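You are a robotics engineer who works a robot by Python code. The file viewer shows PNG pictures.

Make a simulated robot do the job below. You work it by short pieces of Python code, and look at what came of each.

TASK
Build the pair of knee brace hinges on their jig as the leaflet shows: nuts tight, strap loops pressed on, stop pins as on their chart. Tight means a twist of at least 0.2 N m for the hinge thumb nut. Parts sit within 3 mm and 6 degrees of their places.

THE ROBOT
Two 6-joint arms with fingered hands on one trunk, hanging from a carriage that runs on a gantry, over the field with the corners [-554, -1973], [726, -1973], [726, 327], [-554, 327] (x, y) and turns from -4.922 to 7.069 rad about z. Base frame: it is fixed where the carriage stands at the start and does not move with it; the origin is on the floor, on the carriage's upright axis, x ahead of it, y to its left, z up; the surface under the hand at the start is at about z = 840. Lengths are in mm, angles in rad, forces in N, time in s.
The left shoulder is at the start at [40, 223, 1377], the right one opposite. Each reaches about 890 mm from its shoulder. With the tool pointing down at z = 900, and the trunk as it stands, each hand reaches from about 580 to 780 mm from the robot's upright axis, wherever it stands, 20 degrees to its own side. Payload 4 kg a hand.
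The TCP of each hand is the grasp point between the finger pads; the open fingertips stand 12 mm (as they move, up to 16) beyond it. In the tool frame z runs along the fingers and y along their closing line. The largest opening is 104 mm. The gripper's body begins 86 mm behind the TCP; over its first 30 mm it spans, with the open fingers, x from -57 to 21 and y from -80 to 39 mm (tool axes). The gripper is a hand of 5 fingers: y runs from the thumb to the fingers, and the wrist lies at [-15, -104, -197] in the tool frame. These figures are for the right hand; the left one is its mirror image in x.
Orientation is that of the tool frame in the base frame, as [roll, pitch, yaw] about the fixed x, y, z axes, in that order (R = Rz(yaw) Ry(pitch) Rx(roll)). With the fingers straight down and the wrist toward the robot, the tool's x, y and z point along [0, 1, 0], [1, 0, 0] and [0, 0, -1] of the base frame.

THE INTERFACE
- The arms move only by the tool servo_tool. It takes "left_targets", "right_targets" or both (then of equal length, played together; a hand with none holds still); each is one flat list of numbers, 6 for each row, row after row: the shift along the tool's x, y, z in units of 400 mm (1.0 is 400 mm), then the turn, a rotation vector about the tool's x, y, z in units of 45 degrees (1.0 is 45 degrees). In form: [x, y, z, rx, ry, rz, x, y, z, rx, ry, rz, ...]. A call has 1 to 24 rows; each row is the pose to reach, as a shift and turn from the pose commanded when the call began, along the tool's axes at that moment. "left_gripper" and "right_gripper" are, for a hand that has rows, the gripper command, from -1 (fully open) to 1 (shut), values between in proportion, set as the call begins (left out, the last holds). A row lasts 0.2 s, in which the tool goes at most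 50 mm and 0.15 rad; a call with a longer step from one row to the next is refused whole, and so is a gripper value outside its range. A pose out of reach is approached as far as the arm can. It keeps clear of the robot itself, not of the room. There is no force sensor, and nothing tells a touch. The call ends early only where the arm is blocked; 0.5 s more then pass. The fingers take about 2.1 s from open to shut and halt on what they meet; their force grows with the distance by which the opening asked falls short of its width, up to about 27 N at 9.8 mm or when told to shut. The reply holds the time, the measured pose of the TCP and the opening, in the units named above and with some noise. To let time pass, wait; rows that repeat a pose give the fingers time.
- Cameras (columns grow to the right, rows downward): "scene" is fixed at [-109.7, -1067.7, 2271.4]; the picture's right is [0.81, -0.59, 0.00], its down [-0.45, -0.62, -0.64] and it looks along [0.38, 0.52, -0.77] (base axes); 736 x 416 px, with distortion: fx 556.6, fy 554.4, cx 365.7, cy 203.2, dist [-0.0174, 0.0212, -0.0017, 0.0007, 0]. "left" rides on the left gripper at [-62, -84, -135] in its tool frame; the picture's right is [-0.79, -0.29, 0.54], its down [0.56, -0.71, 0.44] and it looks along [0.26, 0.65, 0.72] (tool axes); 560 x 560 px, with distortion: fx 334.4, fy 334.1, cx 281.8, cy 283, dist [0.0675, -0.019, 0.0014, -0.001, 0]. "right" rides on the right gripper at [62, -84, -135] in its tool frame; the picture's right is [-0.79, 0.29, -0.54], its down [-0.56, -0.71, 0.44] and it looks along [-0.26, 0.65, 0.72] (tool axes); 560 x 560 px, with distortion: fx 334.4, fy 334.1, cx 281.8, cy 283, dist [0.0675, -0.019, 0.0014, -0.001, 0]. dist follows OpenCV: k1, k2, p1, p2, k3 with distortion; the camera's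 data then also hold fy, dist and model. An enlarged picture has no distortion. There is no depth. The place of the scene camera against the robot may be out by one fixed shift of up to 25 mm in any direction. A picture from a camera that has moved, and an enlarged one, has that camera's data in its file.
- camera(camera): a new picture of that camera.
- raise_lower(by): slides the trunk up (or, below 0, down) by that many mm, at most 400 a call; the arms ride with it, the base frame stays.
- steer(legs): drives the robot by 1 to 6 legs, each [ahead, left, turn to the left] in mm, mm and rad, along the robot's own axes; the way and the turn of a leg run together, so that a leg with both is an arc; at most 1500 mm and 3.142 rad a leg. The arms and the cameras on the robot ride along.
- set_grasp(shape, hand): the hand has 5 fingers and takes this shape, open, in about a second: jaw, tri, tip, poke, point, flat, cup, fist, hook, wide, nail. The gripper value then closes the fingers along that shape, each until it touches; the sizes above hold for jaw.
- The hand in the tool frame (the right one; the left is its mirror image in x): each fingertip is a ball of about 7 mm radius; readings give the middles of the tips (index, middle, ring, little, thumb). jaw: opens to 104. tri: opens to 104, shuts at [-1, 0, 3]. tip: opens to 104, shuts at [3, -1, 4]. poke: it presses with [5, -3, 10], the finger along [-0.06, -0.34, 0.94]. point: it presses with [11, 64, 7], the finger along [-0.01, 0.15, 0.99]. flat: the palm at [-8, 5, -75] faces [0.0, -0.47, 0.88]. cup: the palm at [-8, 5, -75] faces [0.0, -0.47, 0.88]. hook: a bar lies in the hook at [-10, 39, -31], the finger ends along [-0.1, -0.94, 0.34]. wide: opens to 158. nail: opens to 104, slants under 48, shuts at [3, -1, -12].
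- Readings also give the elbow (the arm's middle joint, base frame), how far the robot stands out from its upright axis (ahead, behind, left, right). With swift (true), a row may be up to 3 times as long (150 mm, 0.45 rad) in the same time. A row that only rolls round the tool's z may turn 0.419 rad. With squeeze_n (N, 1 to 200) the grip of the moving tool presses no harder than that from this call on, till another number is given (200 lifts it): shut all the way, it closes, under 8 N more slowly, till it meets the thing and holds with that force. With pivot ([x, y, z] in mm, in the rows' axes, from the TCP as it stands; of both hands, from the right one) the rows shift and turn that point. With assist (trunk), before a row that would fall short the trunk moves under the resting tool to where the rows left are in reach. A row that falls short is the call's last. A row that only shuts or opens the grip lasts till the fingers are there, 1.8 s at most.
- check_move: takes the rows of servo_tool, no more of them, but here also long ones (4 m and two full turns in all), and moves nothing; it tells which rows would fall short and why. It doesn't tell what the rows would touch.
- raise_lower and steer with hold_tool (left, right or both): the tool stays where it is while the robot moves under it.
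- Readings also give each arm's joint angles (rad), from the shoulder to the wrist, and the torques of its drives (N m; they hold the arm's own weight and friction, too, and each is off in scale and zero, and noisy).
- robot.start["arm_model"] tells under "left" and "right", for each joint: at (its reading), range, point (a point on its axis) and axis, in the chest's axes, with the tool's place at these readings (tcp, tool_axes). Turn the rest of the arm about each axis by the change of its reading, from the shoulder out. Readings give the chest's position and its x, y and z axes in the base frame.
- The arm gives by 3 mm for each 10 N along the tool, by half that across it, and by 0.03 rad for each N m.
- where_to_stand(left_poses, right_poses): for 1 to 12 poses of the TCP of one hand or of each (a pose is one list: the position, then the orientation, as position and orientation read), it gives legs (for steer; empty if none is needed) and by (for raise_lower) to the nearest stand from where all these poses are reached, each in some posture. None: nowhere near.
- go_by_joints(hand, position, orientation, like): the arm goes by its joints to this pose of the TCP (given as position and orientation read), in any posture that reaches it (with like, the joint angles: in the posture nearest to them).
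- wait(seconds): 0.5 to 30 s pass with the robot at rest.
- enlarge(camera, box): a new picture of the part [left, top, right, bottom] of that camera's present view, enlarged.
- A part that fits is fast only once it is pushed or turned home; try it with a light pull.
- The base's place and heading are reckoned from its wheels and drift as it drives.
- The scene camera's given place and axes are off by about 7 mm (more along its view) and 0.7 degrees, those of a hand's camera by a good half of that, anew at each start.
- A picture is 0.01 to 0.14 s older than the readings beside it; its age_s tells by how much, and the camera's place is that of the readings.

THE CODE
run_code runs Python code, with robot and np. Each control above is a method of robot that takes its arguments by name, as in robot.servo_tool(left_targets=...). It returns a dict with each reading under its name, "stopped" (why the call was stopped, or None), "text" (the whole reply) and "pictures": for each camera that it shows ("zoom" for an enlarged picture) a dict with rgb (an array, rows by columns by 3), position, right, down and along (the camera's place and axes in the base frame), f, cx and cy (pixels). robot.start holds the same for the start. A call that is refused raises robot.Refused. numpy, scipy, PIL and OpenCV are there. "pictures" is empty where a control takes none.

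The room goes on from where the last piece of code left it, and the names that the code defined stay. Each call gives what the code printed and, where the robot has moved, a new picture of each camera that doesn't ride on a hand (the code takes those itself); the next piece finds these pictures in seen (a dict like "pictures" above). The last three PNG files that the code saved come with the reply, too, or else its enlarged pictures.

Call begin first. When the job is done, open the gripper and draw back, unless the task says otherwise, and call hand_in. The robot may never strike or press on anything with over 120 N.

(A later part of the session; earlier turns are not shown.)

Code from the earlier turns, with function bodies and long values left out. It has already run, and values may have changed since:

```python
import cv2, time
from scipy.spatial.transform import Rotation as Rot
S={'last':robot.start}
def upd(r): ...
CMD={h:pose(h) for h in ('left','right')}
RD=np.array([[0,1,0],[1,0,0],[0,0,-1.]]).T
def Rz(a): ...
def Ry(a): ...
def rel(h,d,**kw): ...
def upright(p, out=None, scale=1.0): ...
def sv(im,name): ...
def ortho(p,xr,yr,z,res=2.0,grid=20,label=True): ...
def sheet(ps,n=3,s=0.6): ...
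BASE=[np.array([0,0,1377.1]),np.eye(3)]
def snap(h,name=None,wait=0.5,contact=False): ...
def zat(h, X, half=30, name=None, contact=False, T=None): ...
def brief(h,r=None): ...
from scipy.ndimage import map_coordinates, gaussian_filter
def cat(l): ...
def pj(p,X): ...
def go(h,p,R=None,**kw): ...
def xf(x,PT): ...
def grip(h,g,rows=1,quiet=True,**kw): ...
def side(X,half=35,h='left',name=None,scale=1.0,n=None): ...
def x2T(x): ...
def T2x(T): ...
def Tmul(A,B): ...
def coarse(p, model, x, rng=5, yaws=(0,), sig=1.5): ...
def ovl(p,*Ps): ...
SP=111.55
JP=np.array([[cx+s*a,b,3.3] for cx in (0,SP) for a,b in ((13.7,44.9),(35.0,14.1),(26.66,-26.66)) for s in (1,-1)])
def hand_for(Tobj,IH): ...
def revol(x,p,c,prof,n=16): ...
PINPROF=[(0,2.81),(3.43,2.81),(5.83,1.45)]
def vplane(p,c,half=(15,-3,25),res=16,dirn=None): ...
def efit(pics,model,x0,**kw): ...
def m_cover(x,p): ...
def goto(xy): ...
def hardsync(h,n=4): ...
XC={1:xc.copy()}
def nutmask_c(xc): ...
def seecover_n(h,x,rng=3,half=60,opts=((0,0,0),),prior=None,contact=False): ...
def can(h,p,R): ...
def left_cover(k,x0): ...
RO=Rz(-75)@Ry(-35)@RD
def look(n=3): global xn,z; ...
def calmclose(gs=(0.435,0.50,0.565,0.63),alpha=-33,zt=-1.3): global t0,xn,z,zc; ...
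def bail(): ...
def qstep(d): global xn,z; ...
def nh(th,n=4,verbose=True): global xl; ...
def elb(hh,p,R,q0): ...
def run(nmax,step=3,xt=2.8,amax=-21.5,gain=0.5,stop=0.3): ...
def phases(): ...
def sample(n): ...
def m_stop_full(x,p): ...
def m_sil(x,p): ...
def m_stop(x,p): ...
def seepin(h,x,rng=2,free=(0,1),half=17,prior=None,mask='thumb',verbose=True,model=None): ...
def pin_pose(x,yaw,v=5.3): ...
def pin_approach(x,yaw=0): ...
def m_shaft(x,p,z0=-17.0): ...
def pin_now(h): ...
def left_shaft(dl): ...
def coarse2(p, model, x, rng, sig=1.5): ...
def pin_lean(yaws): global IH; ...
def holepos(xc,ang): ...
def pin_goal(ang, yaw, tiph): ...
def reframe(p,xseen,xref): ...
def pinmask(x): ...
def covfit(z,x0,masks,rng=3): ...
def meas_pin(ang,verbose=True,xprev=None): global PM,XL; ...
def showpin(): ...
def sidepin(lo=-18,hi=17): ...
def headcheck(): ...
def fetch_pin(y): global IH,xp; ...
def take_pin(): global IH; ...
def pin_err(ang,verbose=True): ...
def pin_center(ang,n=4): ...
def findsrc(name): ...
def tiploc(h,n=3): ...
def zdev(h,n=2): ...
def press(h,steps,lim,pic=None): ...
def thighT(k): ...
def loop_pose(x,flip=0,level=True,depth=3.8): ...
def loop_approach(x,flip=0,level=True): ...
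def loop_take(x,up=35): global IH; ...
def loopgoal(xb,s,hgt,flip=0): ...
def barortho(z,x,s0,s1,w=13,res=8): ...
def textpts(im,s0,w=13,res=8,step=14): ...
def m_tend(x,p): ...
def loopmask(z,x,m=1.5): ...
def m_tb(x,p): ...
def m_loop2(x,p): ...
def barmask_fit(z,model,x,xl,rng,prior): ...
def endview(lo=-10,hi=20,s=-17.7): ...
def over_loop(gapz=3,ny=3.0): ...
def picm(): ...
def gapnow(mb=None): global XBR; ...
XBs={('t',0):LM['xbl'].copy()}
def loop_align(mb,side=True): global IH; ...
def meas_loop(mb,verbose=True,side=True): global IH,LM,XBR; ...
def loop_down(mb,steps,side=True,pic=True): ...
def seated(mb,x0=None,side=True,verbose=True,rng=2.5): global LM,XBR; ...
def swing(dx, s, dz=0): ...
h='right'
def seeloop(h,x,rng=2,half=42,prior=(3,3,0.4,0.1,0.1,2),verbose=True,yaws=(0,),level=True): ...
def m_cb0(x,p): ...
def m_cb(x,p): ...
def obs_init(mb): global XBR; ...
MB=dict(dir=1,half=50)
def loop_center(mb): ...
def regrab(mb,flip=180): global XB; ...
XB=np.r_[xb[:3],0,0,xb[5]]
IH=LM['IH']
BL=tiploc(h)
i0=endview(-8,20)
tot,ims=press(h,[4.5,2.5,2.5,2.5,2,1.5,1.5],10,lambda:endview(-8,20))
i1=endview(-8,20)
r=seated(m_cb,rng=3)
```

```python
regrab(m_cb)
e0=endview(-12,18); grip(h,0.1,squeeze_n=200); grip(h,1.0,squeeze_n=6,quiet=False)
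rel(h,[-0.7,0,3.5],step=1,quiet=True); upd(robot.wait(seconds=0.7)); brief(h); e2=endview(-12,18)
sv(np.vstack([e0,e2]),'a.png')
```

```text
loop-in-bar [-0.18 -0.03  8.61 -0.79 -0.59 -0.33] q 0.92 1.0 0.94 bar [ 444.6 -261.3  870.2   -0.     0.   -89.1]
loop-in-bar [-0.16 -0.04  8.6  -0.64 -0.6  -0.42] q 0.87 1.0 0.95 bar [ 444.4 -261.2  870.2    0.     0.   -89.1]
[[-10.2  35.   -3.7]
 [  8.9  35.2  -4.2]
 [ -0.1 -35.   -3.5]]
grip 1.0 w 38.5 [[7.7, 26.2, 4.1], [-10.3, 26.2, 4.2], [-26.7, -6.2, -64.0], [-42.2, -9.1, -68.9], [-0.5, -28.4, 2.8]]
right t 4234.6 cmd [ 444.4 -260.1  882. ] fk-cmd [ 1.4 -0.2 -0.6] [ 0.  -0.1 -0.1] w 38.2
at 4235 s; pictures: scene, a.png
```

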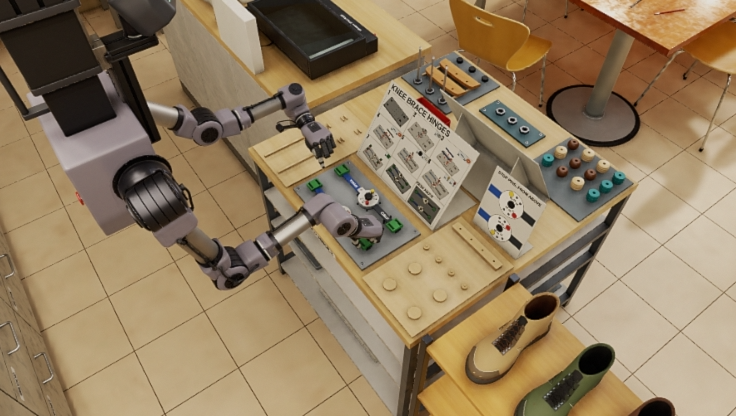

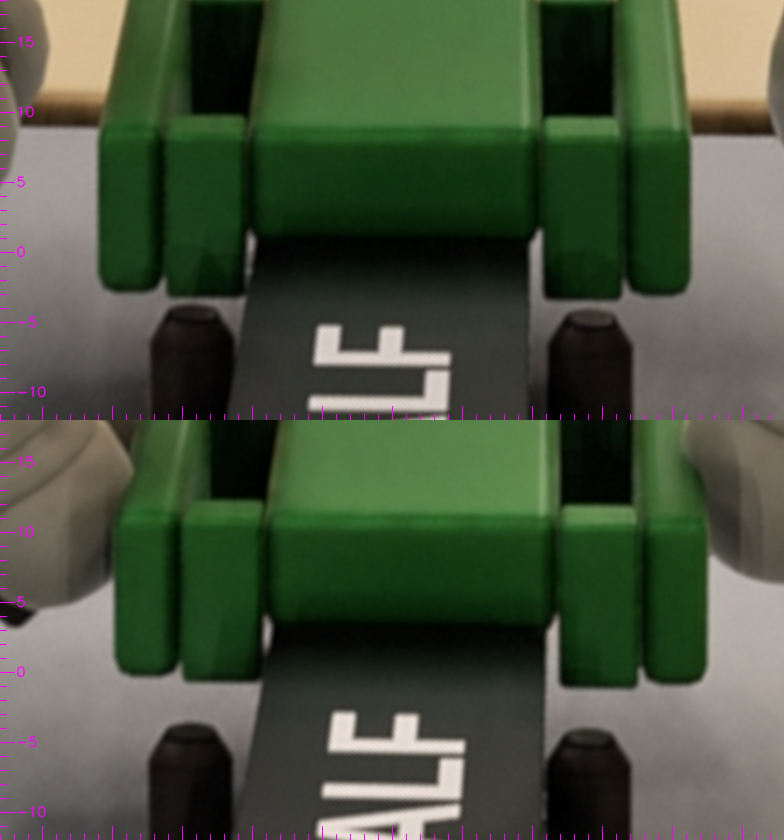

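```python
rel(h,[0.3,0,-3.3],step=1,quiet=True); upd(robot.wait(seconds=0.5))
grip(h,-0.05,squeeze_n=200); rel(h,[0,0,20],step=6,quiet=True); rel(h,[0,-20,22],step=10,quiet=True); upd(robot.wait(seconds=0.5))
MB['follow']=1; r=seated(m_cb); MB['follow']=0; sv(LM['ov'],'a.png'); XBs[('c',0)]=LM['xbl'].copy()
zr=side(XC[0][:3]+[0,-30,-5],75,h='left',n=700); sv(zr['up'],'b.png')
```

```text
loop-in-bar [ 0.23  0.1   8.49 -0.31 -0.55  0.6 ] q 0.86 1.0 0.88 bar [ 443.4 -261.2  870.     0.     0.   -89.6]
at 4242 s; pictures: scene, a.png, b.png
```

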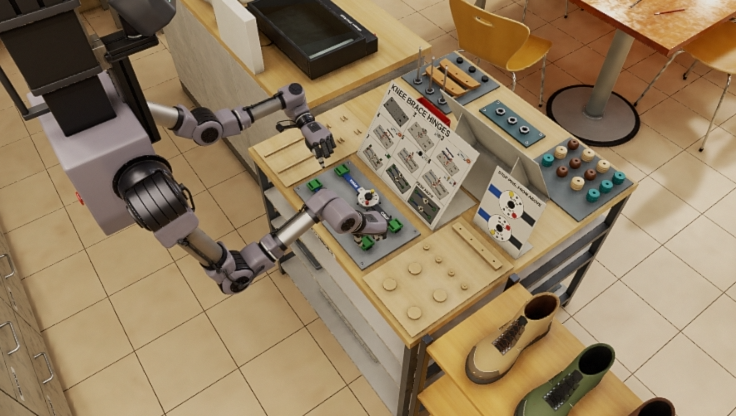

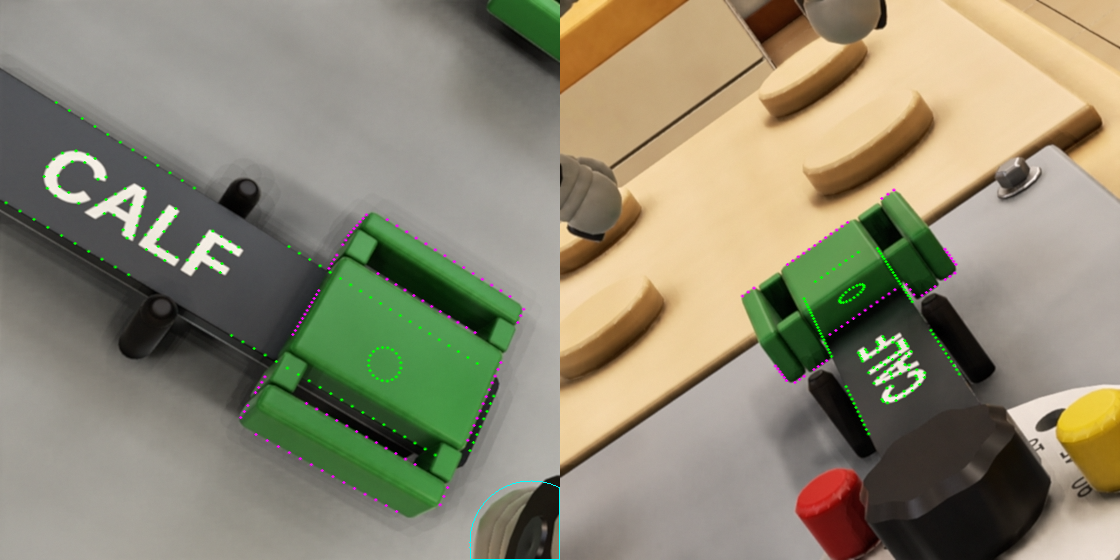

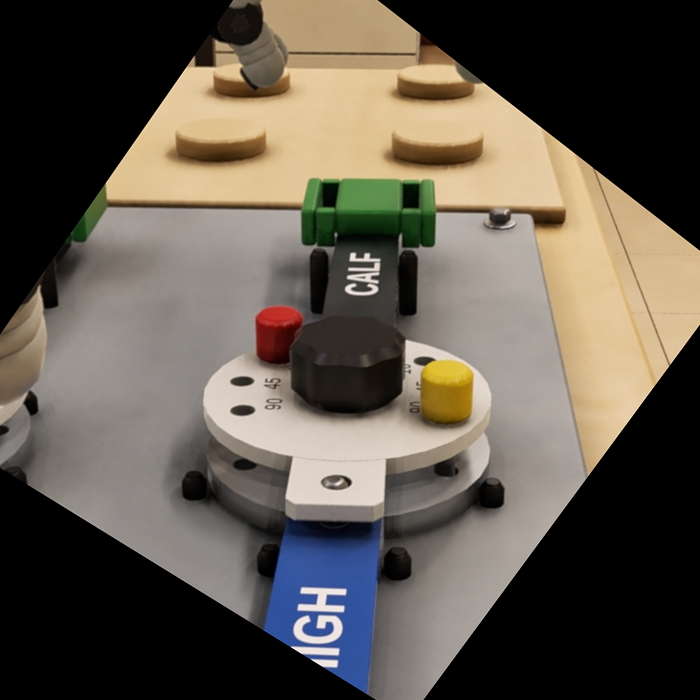

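```python
go(h,CMD[h][0]*[1,1,0]+[0,-20,955],RD,quiet=True)
upd(robot.set_grasp(shape='poke',hand=h)); grip(h,1.0,squeeze_n=200)
goto([-67,170]); hardsync(h,3); BL=tiploc(h); print(BL)
go('left',BASE[0]*[1,1,0]+[590,-10,945],Rz(-90)@Ry(-35)@RD,quiet=True); hardsync('left',2)
k=0; ANG=-135
go(h,holepos(XC[0],ANG)+[0,0,11.3+7+35]-RD@BL,RD,quiet=True); upd(robot.wait(seconds=0.5))
xc,z=seecover_n(h,XC[0],rng=4); XC[0]=np.r_[xc[:3],0,0,xc[5]]
XL,zl=left_cover(k,XC[k])
PM['H']=holepos(XC[0],ANG)
go(h,PM['H']+[0,0,11.3+7.5+3]-RD@(BL+[0,3.2,0]),RD,quiet=True,step=8); upd(robot.wait(seconds=0.5))
a=sidepin(-8,27); b=zat(h,PM['H']+[0,0,11],22)['rgb']; sv(np.hstack([z['ov'],a,b]),'a.png')
```

```text
base [ -66.6  172.1 1377.1] -0.27
[ 4.7 -2.1  2.1]
cover [ 444.7  -122.99  873.41    0.06   -0.01   90.01] q 0.83
fit [ 443.79 -121.57  871.58    0.11    0.18   89.88] n 177 good 0.7 med 0.059
at 4256 s; pictures: scene, a.png
```

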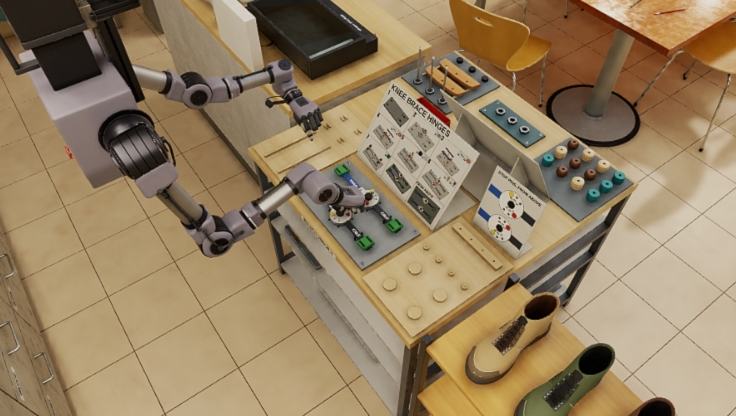

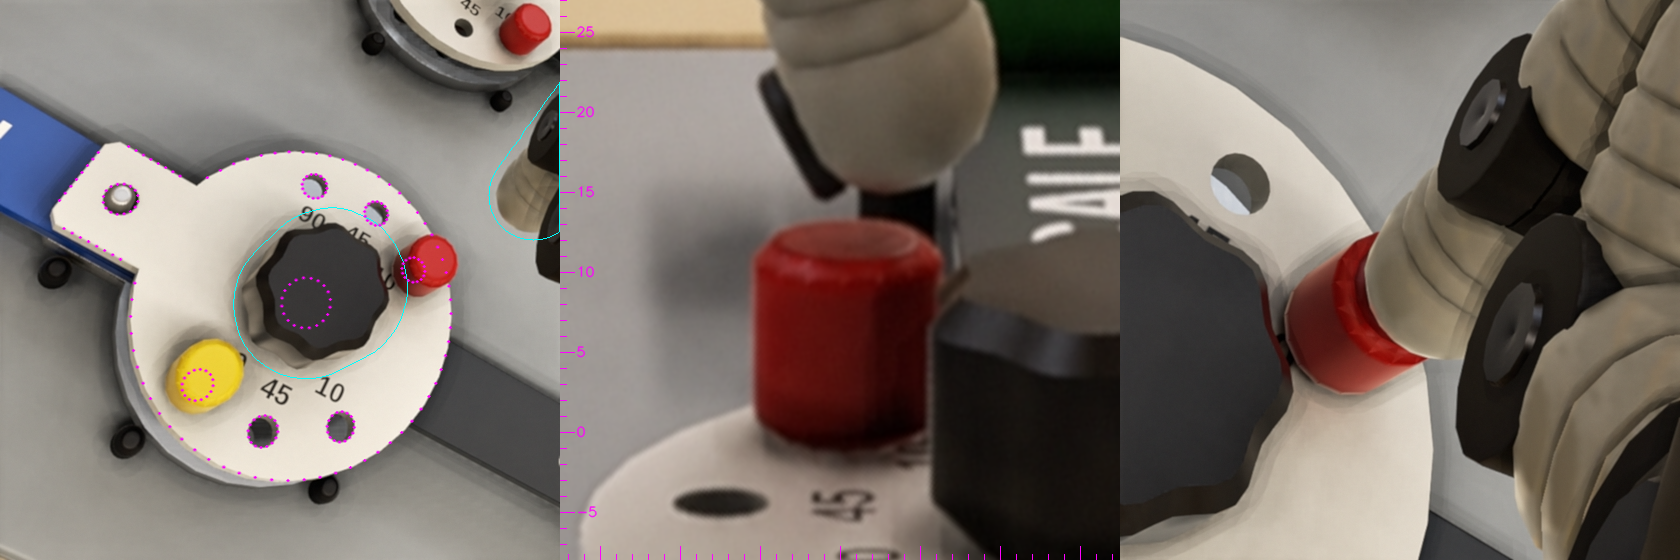

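```python
def pinoff():
    im=sidepin(-8,27); f=gaussian_filter(im.astype(np.float32),(1,1,0))
    red=f[...,0]-f[...,1]; row=red[int((27-7)*16):int((27-3)*16),120:300].mean(0); th=(row[:30].mean()+row[-60:].mean())/2; i=np.argmax(row>th); xe=120+i-1+(th-row[i-1])/(row[i]-row[i-1])
    g=f[470:535,95:235].mean(-1); w=np.clip(g.max()*0.55-g,0,None); yy,xx=np.mgrid[:g.shape[0],:g.shape[1]]; hx=95+(w*xx).sum()/w.sum(); hy=470+(w*yy).sum()/w.sum()
    col=red[380:480,250:290].mean(1); th=col[:20].mean()*0.4+col[-10:].mean()*0.6; yb=380+np.argmax(col<th)
    print('   pin-left minus hole x %.2f mm, pin foot over hole %.2f mm, hole at %.2f %.2f'%((xe-hx)/16,(hy-yb)/16,hx/16,hy/16)); return im
rel(h,[-0.8,0,0],quiet=True)
i0=pinoff()
tot,ims=press(h,[3.5,2,2,2,1.5,1.5,1.5],8.5,pinoff)
sv(np.hstack([i0,ims[len(ims)//2],ims[-1]]),'a.png')
```

```text
pin-left minus hole x 2.00 mm, pin foot over hole 4.48 mm, hole at 10.00 31.42
down 3.5 give 0.83 tip [4.7, -2.1, 2.1]
   pin-left minus hole x 2.02 mm, pin foot over hole 4.46 mm, hole at 9.99 31.40
down 5.5 give 2.7 tip [5.1, -2.1, 3.2]
   pin-left minus hole x 1.86 mm, pin foot over hole 4.48 mm, hole at 10.21 31.66
down 7.5 give 4.8 tip [4.9, -0.6, 2.8]
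   pin-left minus hole x 1.74 mm, pin foot over hole 4.52 mm, hole at 10.09 31.64
down 9.5 give 6.45 tip [4.9, -0.6, 2.8]
   pin-left minus hole x 1.39 mm, pin foot over hole 4.52 mm, hole at 10.10 31.83
down 11.0 give 7.93 tip [4.6, -0.6, 3.2]
   pin-left minus hole x 1.32 mm, pin foot over hole 4.39 mm, hole at 10.53 32.07
down 12.5 give 9.63 tip [4.5, -0.9, 3.5]
   pin-left minus hole x 1.22 mm, pin foot over hole 4.46 mm, hole at 10.53 32.27
at 4267 s; pictures: scene, a.png
```

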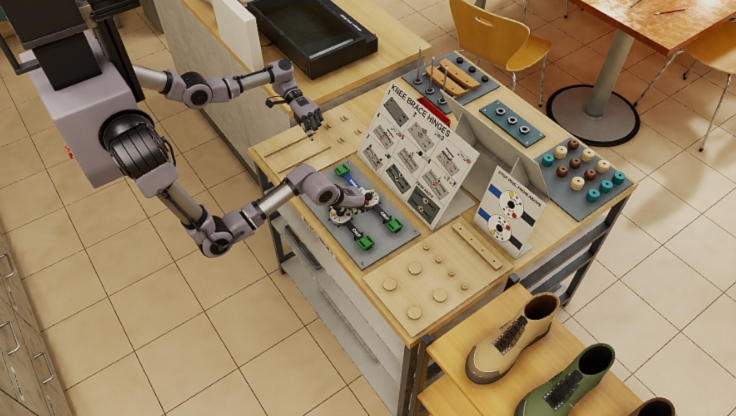

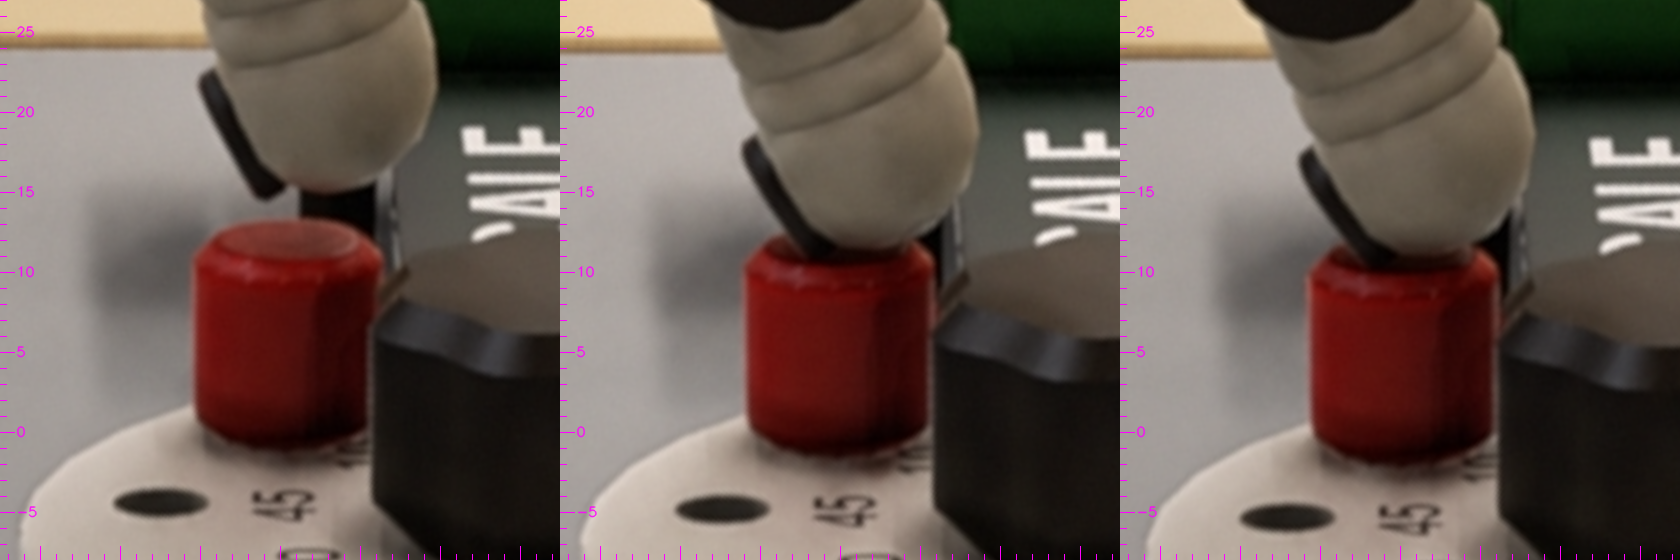

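```python
ims=[]
for d in ([-0.5,0,3],[-1,0,2.5],[-1.2,0,2],[-1.2,0,0.5]):
    rel(h,d,step=1.2,quiet=True); upd(robot.wait(seconds=0.6)); brief(h); ims.append(pinoff())
sv(np.hstack(ims[1:]),'a.png')
```

```text
right t 4268.9 cmd [ 460.6 -146.   887.8] fk-cmd [ 2.  -0.3  5.5] [ 0.  -0.5  0.1] w 0.1  
   pin-left minus hole x 1.74 mm, pin foot over hole 4.34 mm, hole at 10.94 32.47
right t 4270.6 cmd [ 459.6 -146.   890.3] fk-cmd [-1.1  0.8  0.1] [0.1 0.1 0.1] w 0.1  
   pin-left minus hole x 0.27 mm, pin foot over hole 5.11 mm, hole at 8.55 31.67
right t 4272.1 cmd [ 458.4 -146.   892.3] fk-cmd [-0.8  0.3  0.9] [0.  0.  0.2] w 0.1  
   pin-left minus hole x 0.27 mm, pin foot over hole 5.13 mm, hole at 8.57 31.70
right t 4273.4 cmd [ 457.2 -146.   892.8] fk-cmd [-1.3 -0.2  0.8] [-0.1  0.1  0.2] w 0.1  
   pin-left minus hole x 0.31 mm, pin foot over hole 5.12 mm, hole at 8.54 31.68
at 4273 s; pictures: scene, a.png
```

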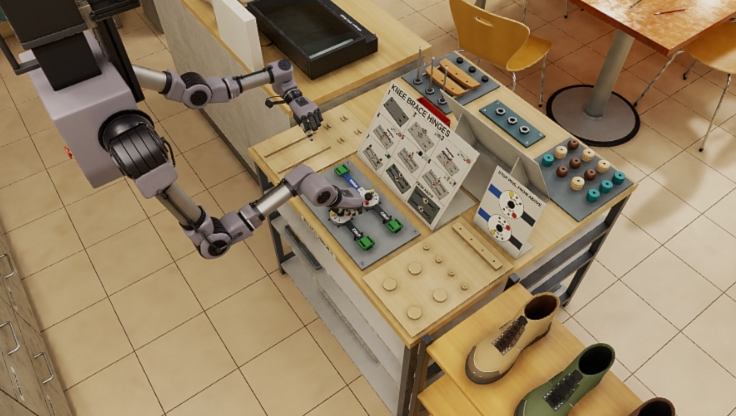

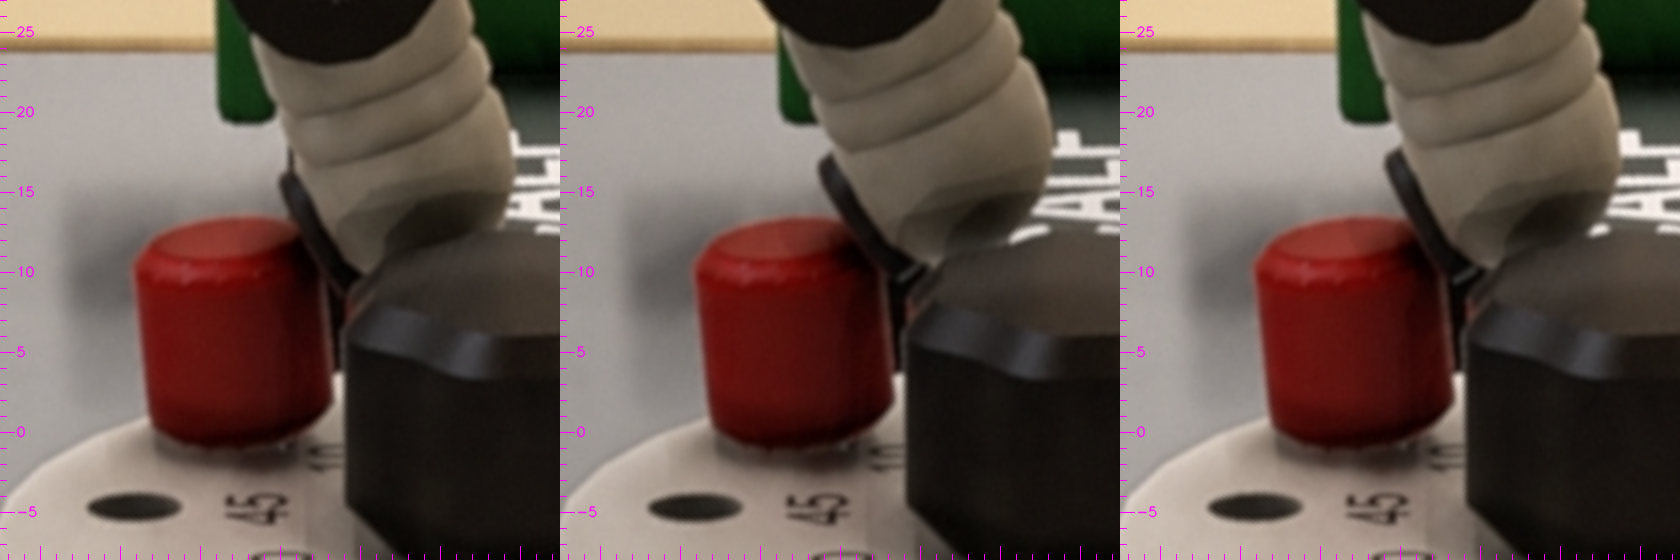

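```python
rel(h,[-0.5,-0.5,6],step=1.5,quiet=True); rel(h,[0,0,30],step=6,quiet=True); upd(robot.wait(seconds=0.7))
a=pinoff()
go(h,holepos(XC[0],ANG)+[0,0,11.3+7+35]-RD@BL,RD,quiet=True); upd(robot.wait(seconds=0.5))
zprev=z
xc,z=seecover_n(h,XC[0],rng=4)
sv(np.hstack([a,zprev['rgb'],z['rgb']]),'a.png')
```

```text
pin-left minus hole x 1.90 mm, pin foot over hole 4.54 mm, hole at 9.31 31.79
cover [ 445.05 -123.03  872.63    0.11   -0.03   90.19] q 0.85
at 4279 s; pictures: scene, a.png
```

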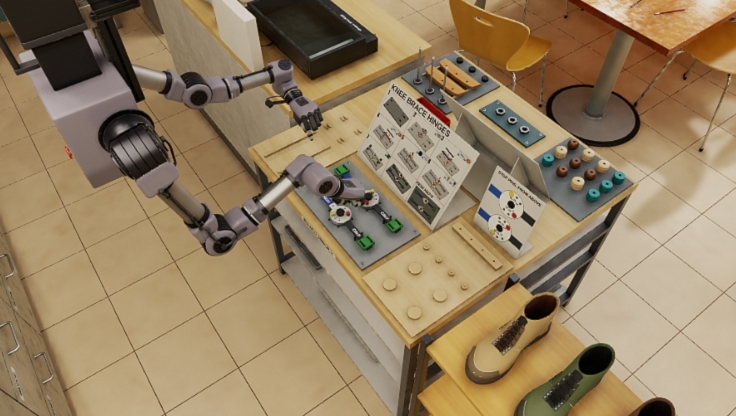

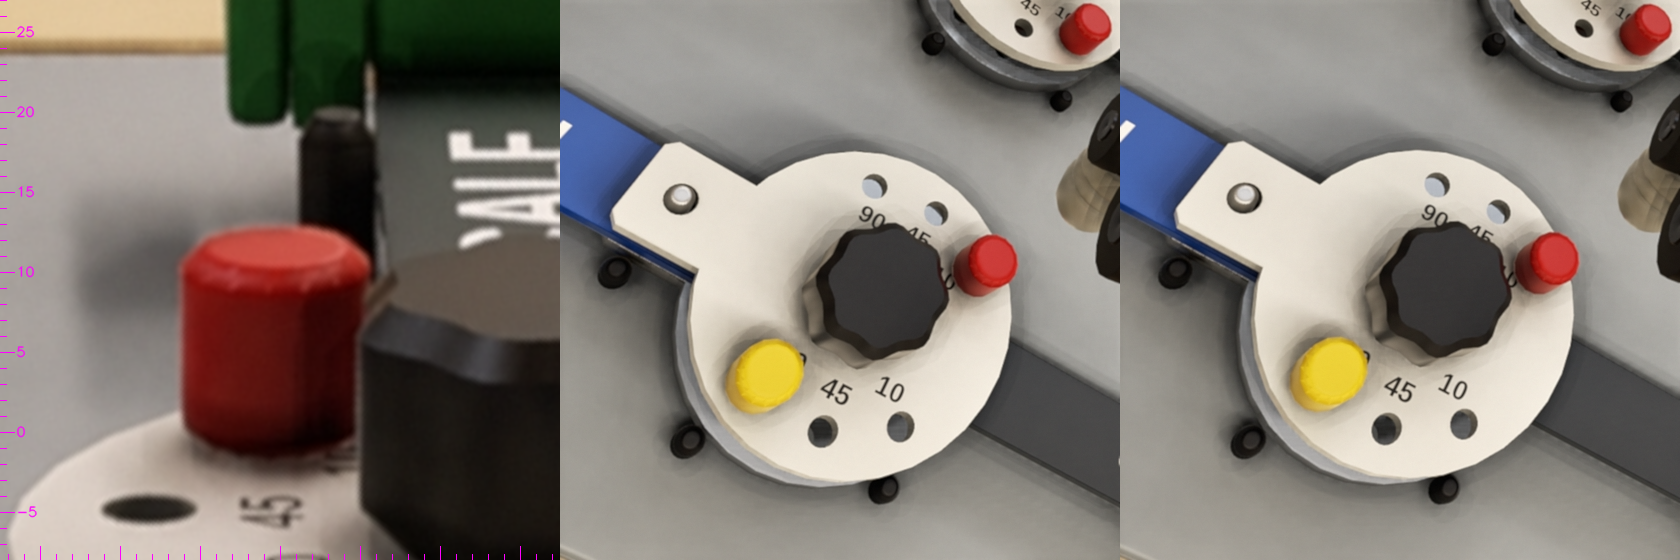

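```python
go('left',BASE[0]*[1,1,0]+[455,140,985],RO,quiet=True)
for p,R in [([470,-290,1060],Rz(0)@Ry(10)@RD),([470,-290,1060],RD),([480,-260,1040],RD)]:
    print(can(h,np.array(p,float),R)[:80])
go(h,[470,-230,1040],RD,quiet=True); hardsync(h,3)
pv=snap(h); sv(pv['rgb'],'a.png'); print(pv['position'])
```

```text
every row is in reach
every row is in reach
every row is in reach
[ 382.923 -173.13  1172.858]
at 4284 s; pictures: scene, a.png
```

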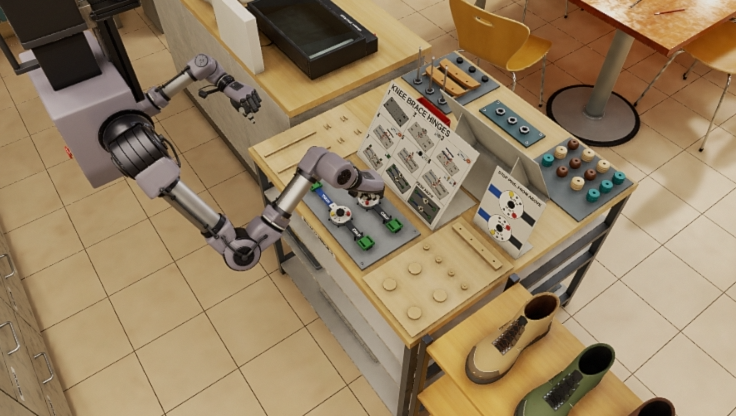

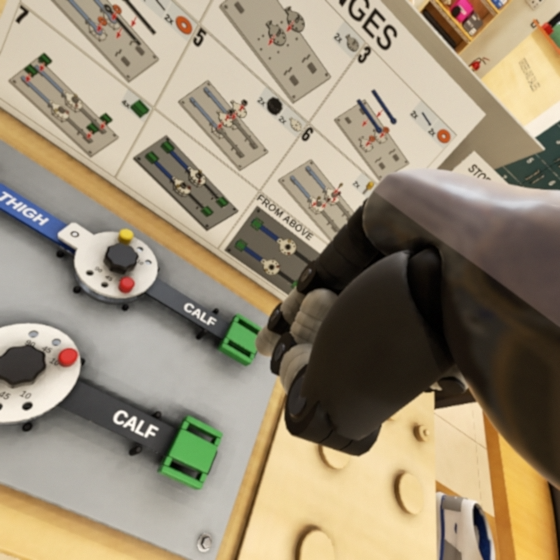

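```python
al=np.array([-0.26,0.65,0.72]); rt_=np.array([-0.79,0.29,-0.54]); dn=np.array([-0.56,-0.71,0.44])
d0=al+rt_*(150-282)/334; d0/=np.linalg.norm(d0)
opts=[]
for campos in ([440,-125,1200],[400,-125,1190],[470,-125,1210]):
    dw=np.array([500,-115,860])-campos; dw=dw/np.linalg.norm(dw)
    for ang in (0,-15,-30):
        R=Rot.align_vectors([dw,Rz(ang)@[0,-1,0]],[d0,dn],weights=[100,1])[0].as_matrix(); p=np.array(campos)-R@[62,-84,-135]
        tx=can(h,p,R); print(campos,ang,p.round(),(R@[0,0,1]).round(2),(p+R@[-15,-104,-197]).round(),tx[:60]); opts.append((p,R,tx.startswith('every')))
```

```text
[440, -125, 1200] 0 [ 527. -155. 1056.] [-0.09 -0.41 -0.91] [ 496. -157. 1277.] every row is in reach
[440, -125, 1200] -15 [ 517. -169. 1054.] [-0.19 -0.34 -0.92] [ 487. -173. 1275.] every row is in reach
[440, -125, 1200] -30 [ 503. -180. 1051.] [-0.27 -0.23 -0.93] [ 473. -187. 1272.] every row is in reach
[400, -125, 1190] 0 [ 504. -155. 1058.] [ 0.02 -0.41 -0.91] [ 447. -157. 1274.] every row is in reach
[400, -125, 1190] -15 [ 494. -169. 1054.] [-0.07 -0.34 -0.94] [ 437. -173. 1270.] every row is in reach
[400, -125, 1190] -30 [ 481. -180. 1050.] [-0.15 -0.24 -0.96] [ 425. -186. 1266.] every row is in reach
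[470, -125, 1210] 0 [ 544. -155. 1059.] [-0.17 -0.41 -0.9 ] [ 533. -157. 1282.] every row is in reach
[470, -125, 1210] -15 [ 533. -169. 1058.] [-0.27 -0.33 -0.9 ] [ 523. -174. 1281.] every row is in reach
[470, -125, 1210] -30 [ 519. -181. 1056.] [-0.35 -0.23 -0.91] [ 509. -187. 1279.] every row is in reach
at 4284 s; pictures: scene
```

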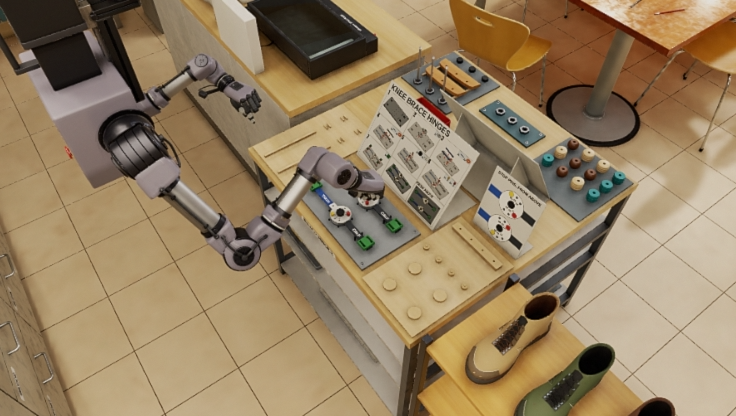

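```python
p,R,_=opts[3]; go(h,p,R,quiet=True); hardsync(h,3)
pv=snap(h); T0=pv['T']
Z={n_:zat(h,X,hf,T=T0) for n_,X,hf in [('h0',[444.5,-118,865],58),('h1',[556,-118,865],58),('t0',[445,0,865],62),('t1',[556,0,865],62),('c0',[444.5,-240,868],52),('c1',[556,-240,868],52)]}
sv(np.hstack([pv['rgb'],cv2.resize(ortho(pv,(370,630),(-310,90),866,res=2.1,grid=0),(862,560))]),'a.png'); sv(sheet([Z[n_]['rgb'] for n_ in ('t1','h1','c1','t0','h0','c0')],3,1),'b.png')
```

```text
at 4288 s; pictures: scene, a.png, b.png
```

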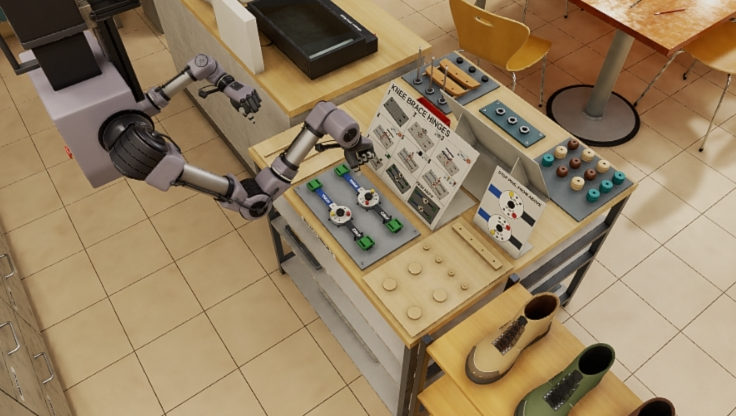

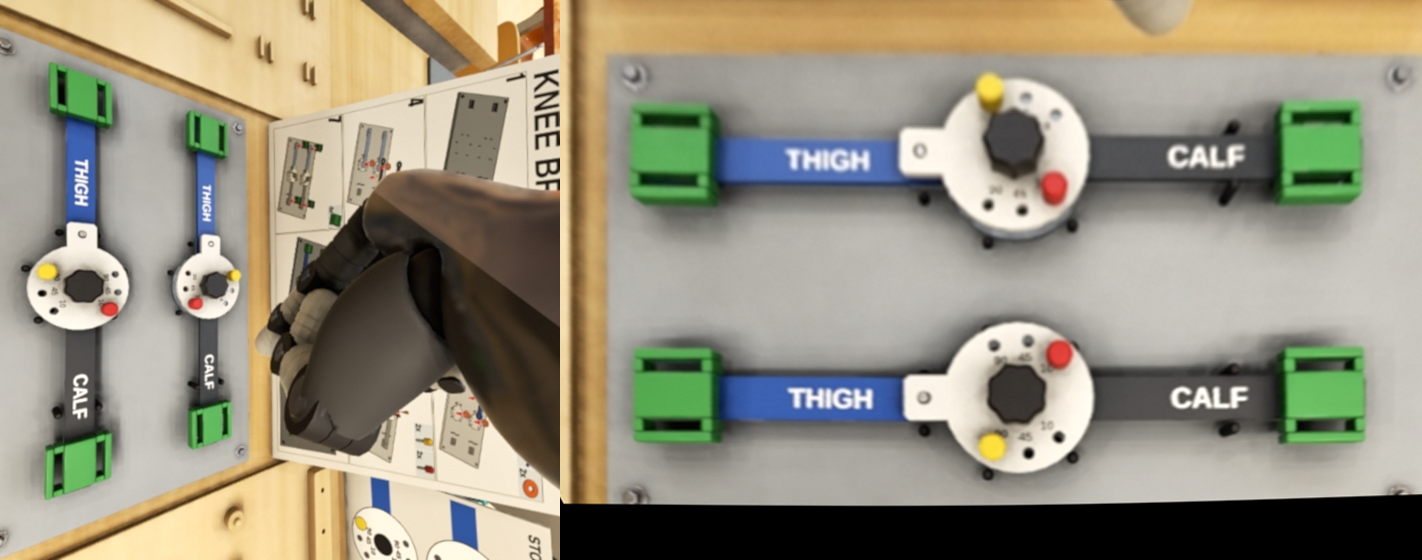

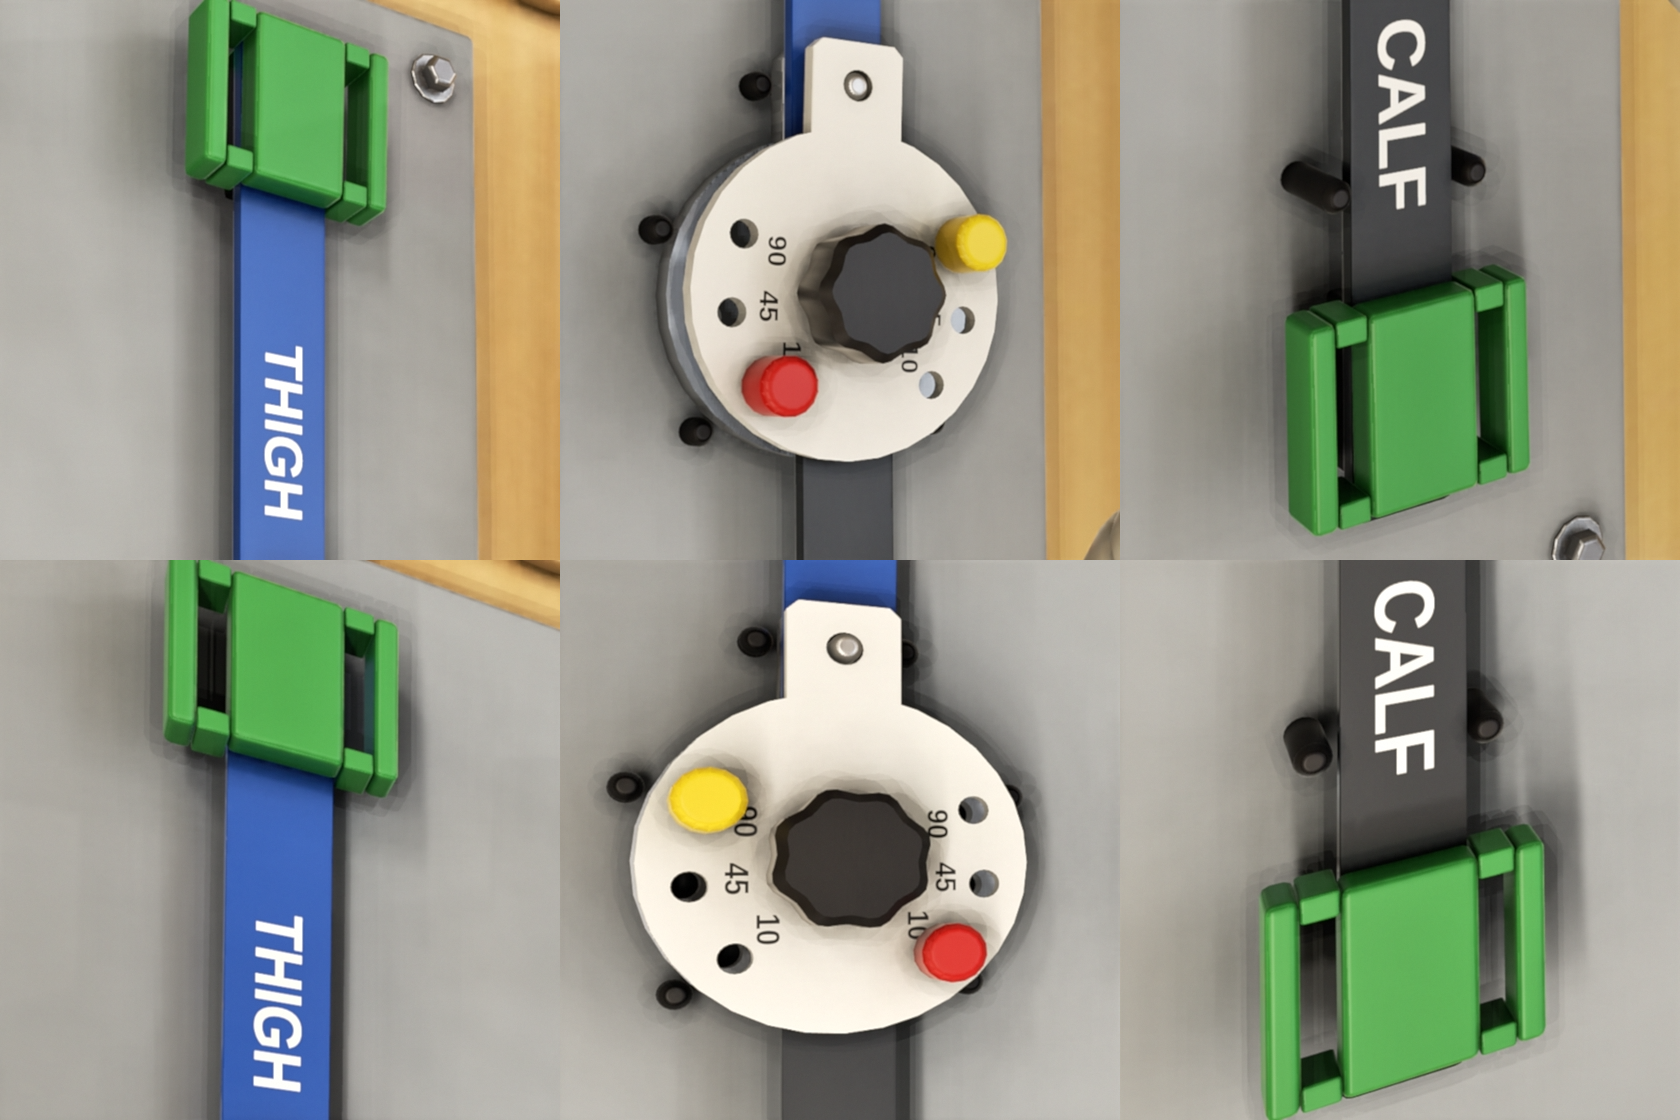

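```python
GUI=[(0,2.84),(17.7,2.84),(19.77,1.65)]
def m_jig(x,p):
    n_=p['nm']; cx=SP*int(n_[1])
    if n_[0]=='h': l=[revol(x,p,[JP[i,0],JP[i,1],0],PINPROF) for i in ([1,3,5] if cx==0 else [7,9,11])]
    else:
        l=[revol(x,p,[cx-13.4,-100.68,0],GUI,n=24)]
    return xf(x,cat(l))
for n_ in Z: Z[n_]['nm']=n_; Z[n_].pop('mask',None)
J0=np.r_[444.5,-123,852.8,0,0,0.]; Ps=[Z[n_] for n_ in ('h0','h1','c0','c1')]
J0=coarse(Z['h0'],m_jig,J0,rng=5)
Jf=efit(Ps,m_jig,J0,search=(3,2,1,0.6,0.4),prior=[9,9,5,0.5,0.5,2])
TJ=x2T(Jf); ims=[]; RES={}
for k_ in (0,1):
    for n_,mod,loc in (('h',m_cover,[0,0,20.2,0,0,90]),('t',m_tb,[0,157.3,11.05,0,0,90]),('c',m_cb,[0,-137.4,16.3,0,0,-90])):
        z=dict(Z[n_+str(k_)]); z['mask']=np.full((560,560),255,np.uint8); l0=np.array(loc,float)+[SP*k_,0,0,0,0,0]
        def mm(l,p): return mod(T2x(Tmul(TJ,x2T(l))),p)
        xw=T2x(Tmul(TJ,x2T(l0)))
        if n_!='h': z=loopmask(z,xw+[0,0,8.4,0,0,0],3)
        else:
            for P in nutmask_c(xw): cv2.fillConvexPoly(z['mask'],cv2.convexHull(pj(z,P).astype(np.int32)),0)
        l1=efit([z],mm,coarse(z,mm,l0,rng=4),free=[0,1,5],search=(1.5,0.8,0.4),verbose=False); q=S['q']; RES[n_,k_]=l1-l0
        print(n_,k_,'off x,y',(l1-l0)[:2].round(2),'yaw',round((l1-l0)[5],2),'q',round(q,2))
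        ims.append(ovl(z,mm(l1,z)[0],m_jig(Jf,z)[0]) if n_!='t' else ovl(z,mm(l1,z)[0]))
sv(sheet(ims,3,1),'a.png')
```

```text
fit [ 445.18 -121.89  850.31    0.68   -0.94    0.03] n 144 good 0.8 med 0.124
h 0 off x,y [ 0.59 -0.78] yaw 0.33 q 0.53
t 0 off x,y [ 1.61 -0.79] yaw -0.68 q 0.84
c 0 off x,y [ 1.24 -1.54] yaw 0.55 q 0.9
h 1 off x,y [-0.46  0.96] yaw -1.8 q 0.72
t 1 off x,y [ 0.8  -0.14] yaw -0.25 q 1.0
c 1 off x,y [0.95 0.18] yaw 0.34 q 0.99
at 4288 s; pictures: a.png
```

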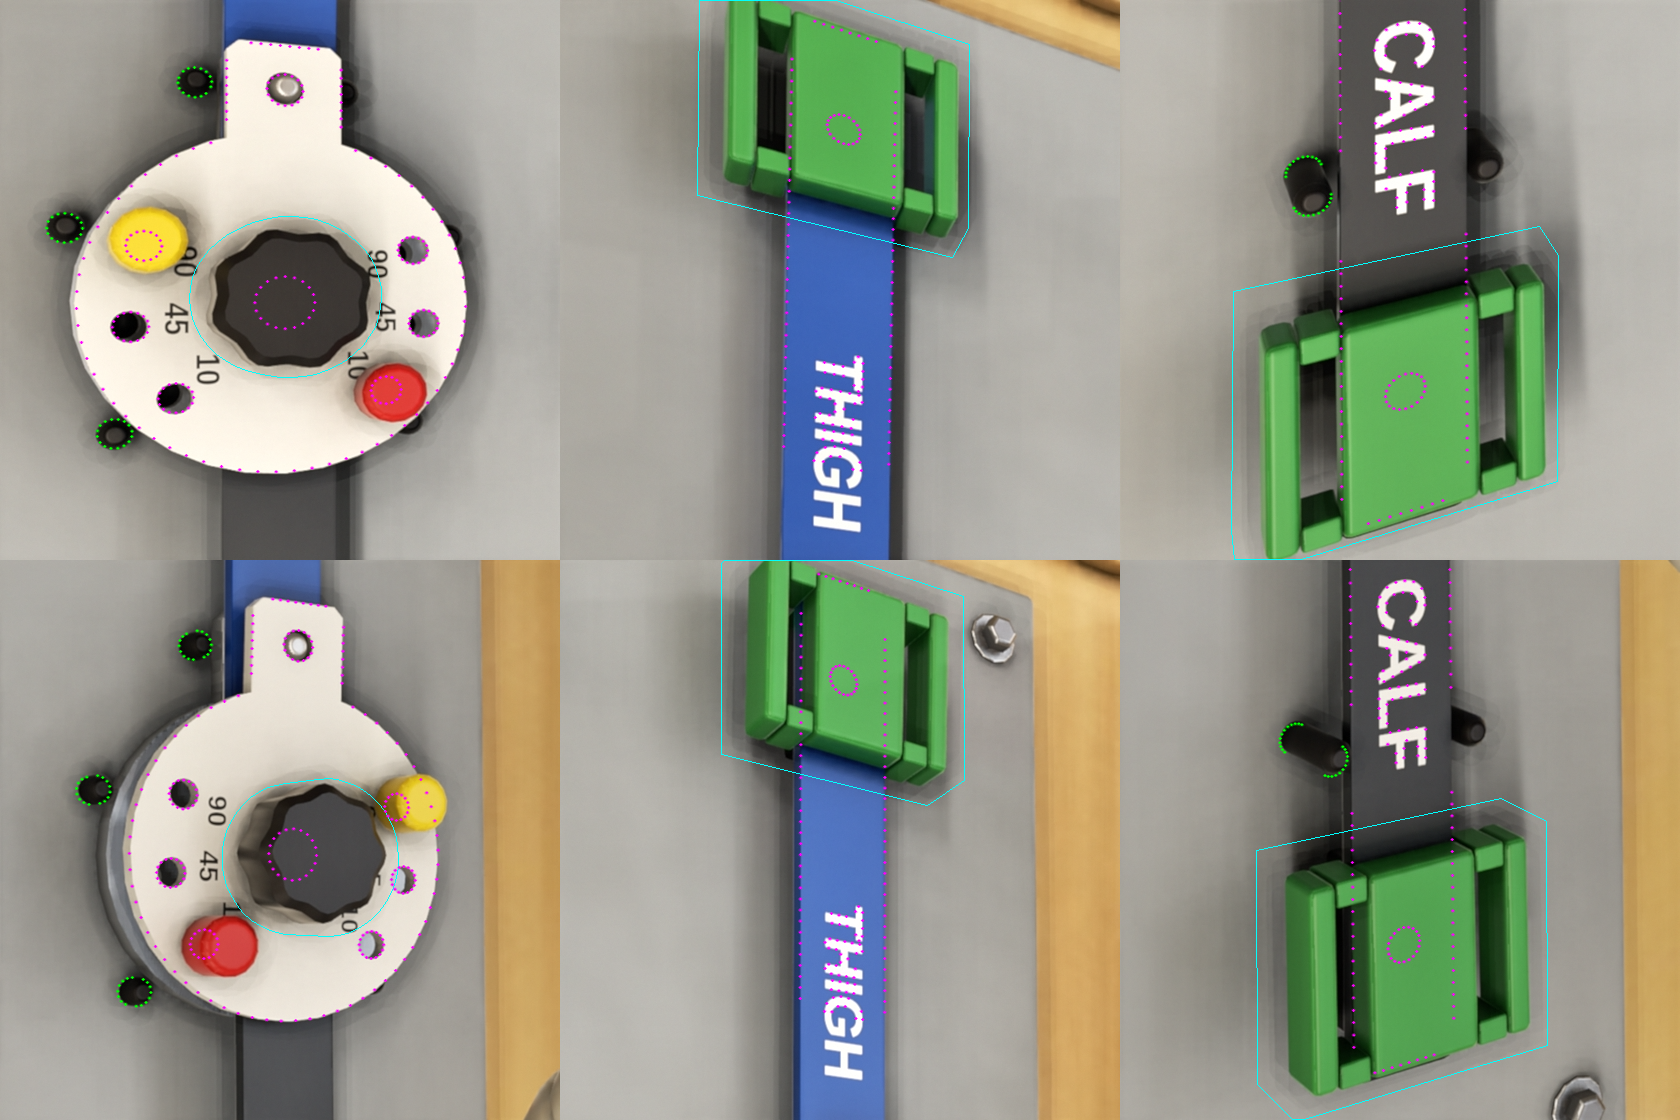

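```python
Jf=efit(Ps,m_jig,np.r_[Jf[:2],852.6,0,0,0],free=[0,1,5],search=(3,2,1,0.6,0.4)); TJ=x2T(Jf)
for k_ in (0,1):
    for n_,mod,loc in (('h',m_cover,[0,0,20.2,0,0,90]),('t',m_tb,[0,157.3,11.05,0,0,90]),('c',m_cb,[0,-137.4,16.3,0,0,-90])):
        z=dict(Z[n_+str(k_)]); z['mask']=np.full((560,560),255,np.uint8); l0=np.array(loc,float)+[SP*k_,0,0,0,0,0]
        def mm(l,p): return mod(T2x(Tmul(TJ,x2T(l))),p)
        xw=T2x(Tmul(TJ,x2T(l0)))
        if n_!='h': z=loopmask(z,xw+[0,0,8.4,0,0,0],3)
        else:
            for P in nutmask_c(xw): cv2.fillConvexPoly(z['mask'],cv2.convexHull(pj(z,P).astype(np.int32)),0)
        l1=efit([z],mm,coarse(z,mm,l0,rng=4),free=[0,1,5] if n_!='h' else None,search=(1.5,0.8,0.4),verbose=False); q=S['q']
        print(n_,k_,'off',(l1-l0).round(2),'q',round(q,2))
# low side view from the front of the table
ims=[]
for p,R in [([330,-215,950],Rz(-10)@Ry(-40)@RD),([350,-215,960],Rz(-10)@Ry(-35)@RD),([380,-215,960],Rz(-10)@Ry(-30)@RD)]:
    print(can(h,np.array(p,float),R)[:90],(p+R@[62,-84,-135]).round())
```

```text
fit [ 445.02 -121.95  852.6     0.      0.      0.01] n 144 good 0.65 med 0.128
h 0 off [ 0.01 -1.03  0.39 -0.35 -0.57  0.35] q 0.83
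t 0 off [ 1.43 -1.24  0.    0.    0.   -0.72] q 0.85
c 0 off [ 0.67 -0.86  0.    0.    0.    0.49] q 1.0
h 1 off [-0.96  0.85  0.39  0.3   0.11 -1.95] q 0.84
t 1 off [ 1.38  0.04  0.    0.    0.   -0.55] q 1.0
c 1 off [-0.08  0.45  0.    0.    0.    0.06] q 1.0
right hand would fall short: row 10 (row 10: the arm can't take that pose from this postur [ 192. -128.  999.]
every row is in reach [ 217. -129. 1022.]
every row is in reach [ 253. -130. 1035.]
at 4288 s; pictures: scene
```

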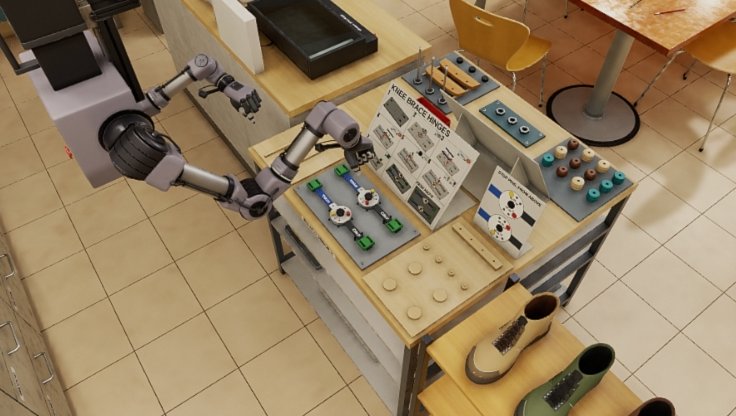

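```python
go(h,[470,-230,1040],RD,quiet=True); go(h,[440,-330,1000],Rz(-15)@Ry(-25)@RD,quiet=True); upd(robot.wait(seconds=0.5))
ch=upright(zat(h,[830,-470,945],125),out=760,scale=1.1)
go('left',BASE[0]*[1,1,0]+[590,-10,945],Rz(-90)@Ry(-35)@RD,quiet=True); hardsync('left',2)
ims=[]
for k_ in (1,0):
    xl_,zl=left_cover(k_,XC[k_]); zz=zat('left',xl_[:3],48); ims.append(vplane(zz,xl_[:3],half=(45,-35,28),res=9))
sv(np.hstack(ims),'a.png'); sv(ch,'b.png')
```

```text
fit [ 555.42 -120.24  871.12    0.11    0.22   87.93] n 176 good 0.68 med 0.058
fit [ 444.71 -121.79  871.46    0.1     0.24   90.2 ] n 176 good 0.7 med 0.059
at 4295 s; pictures: scene, a.png, b.png
```

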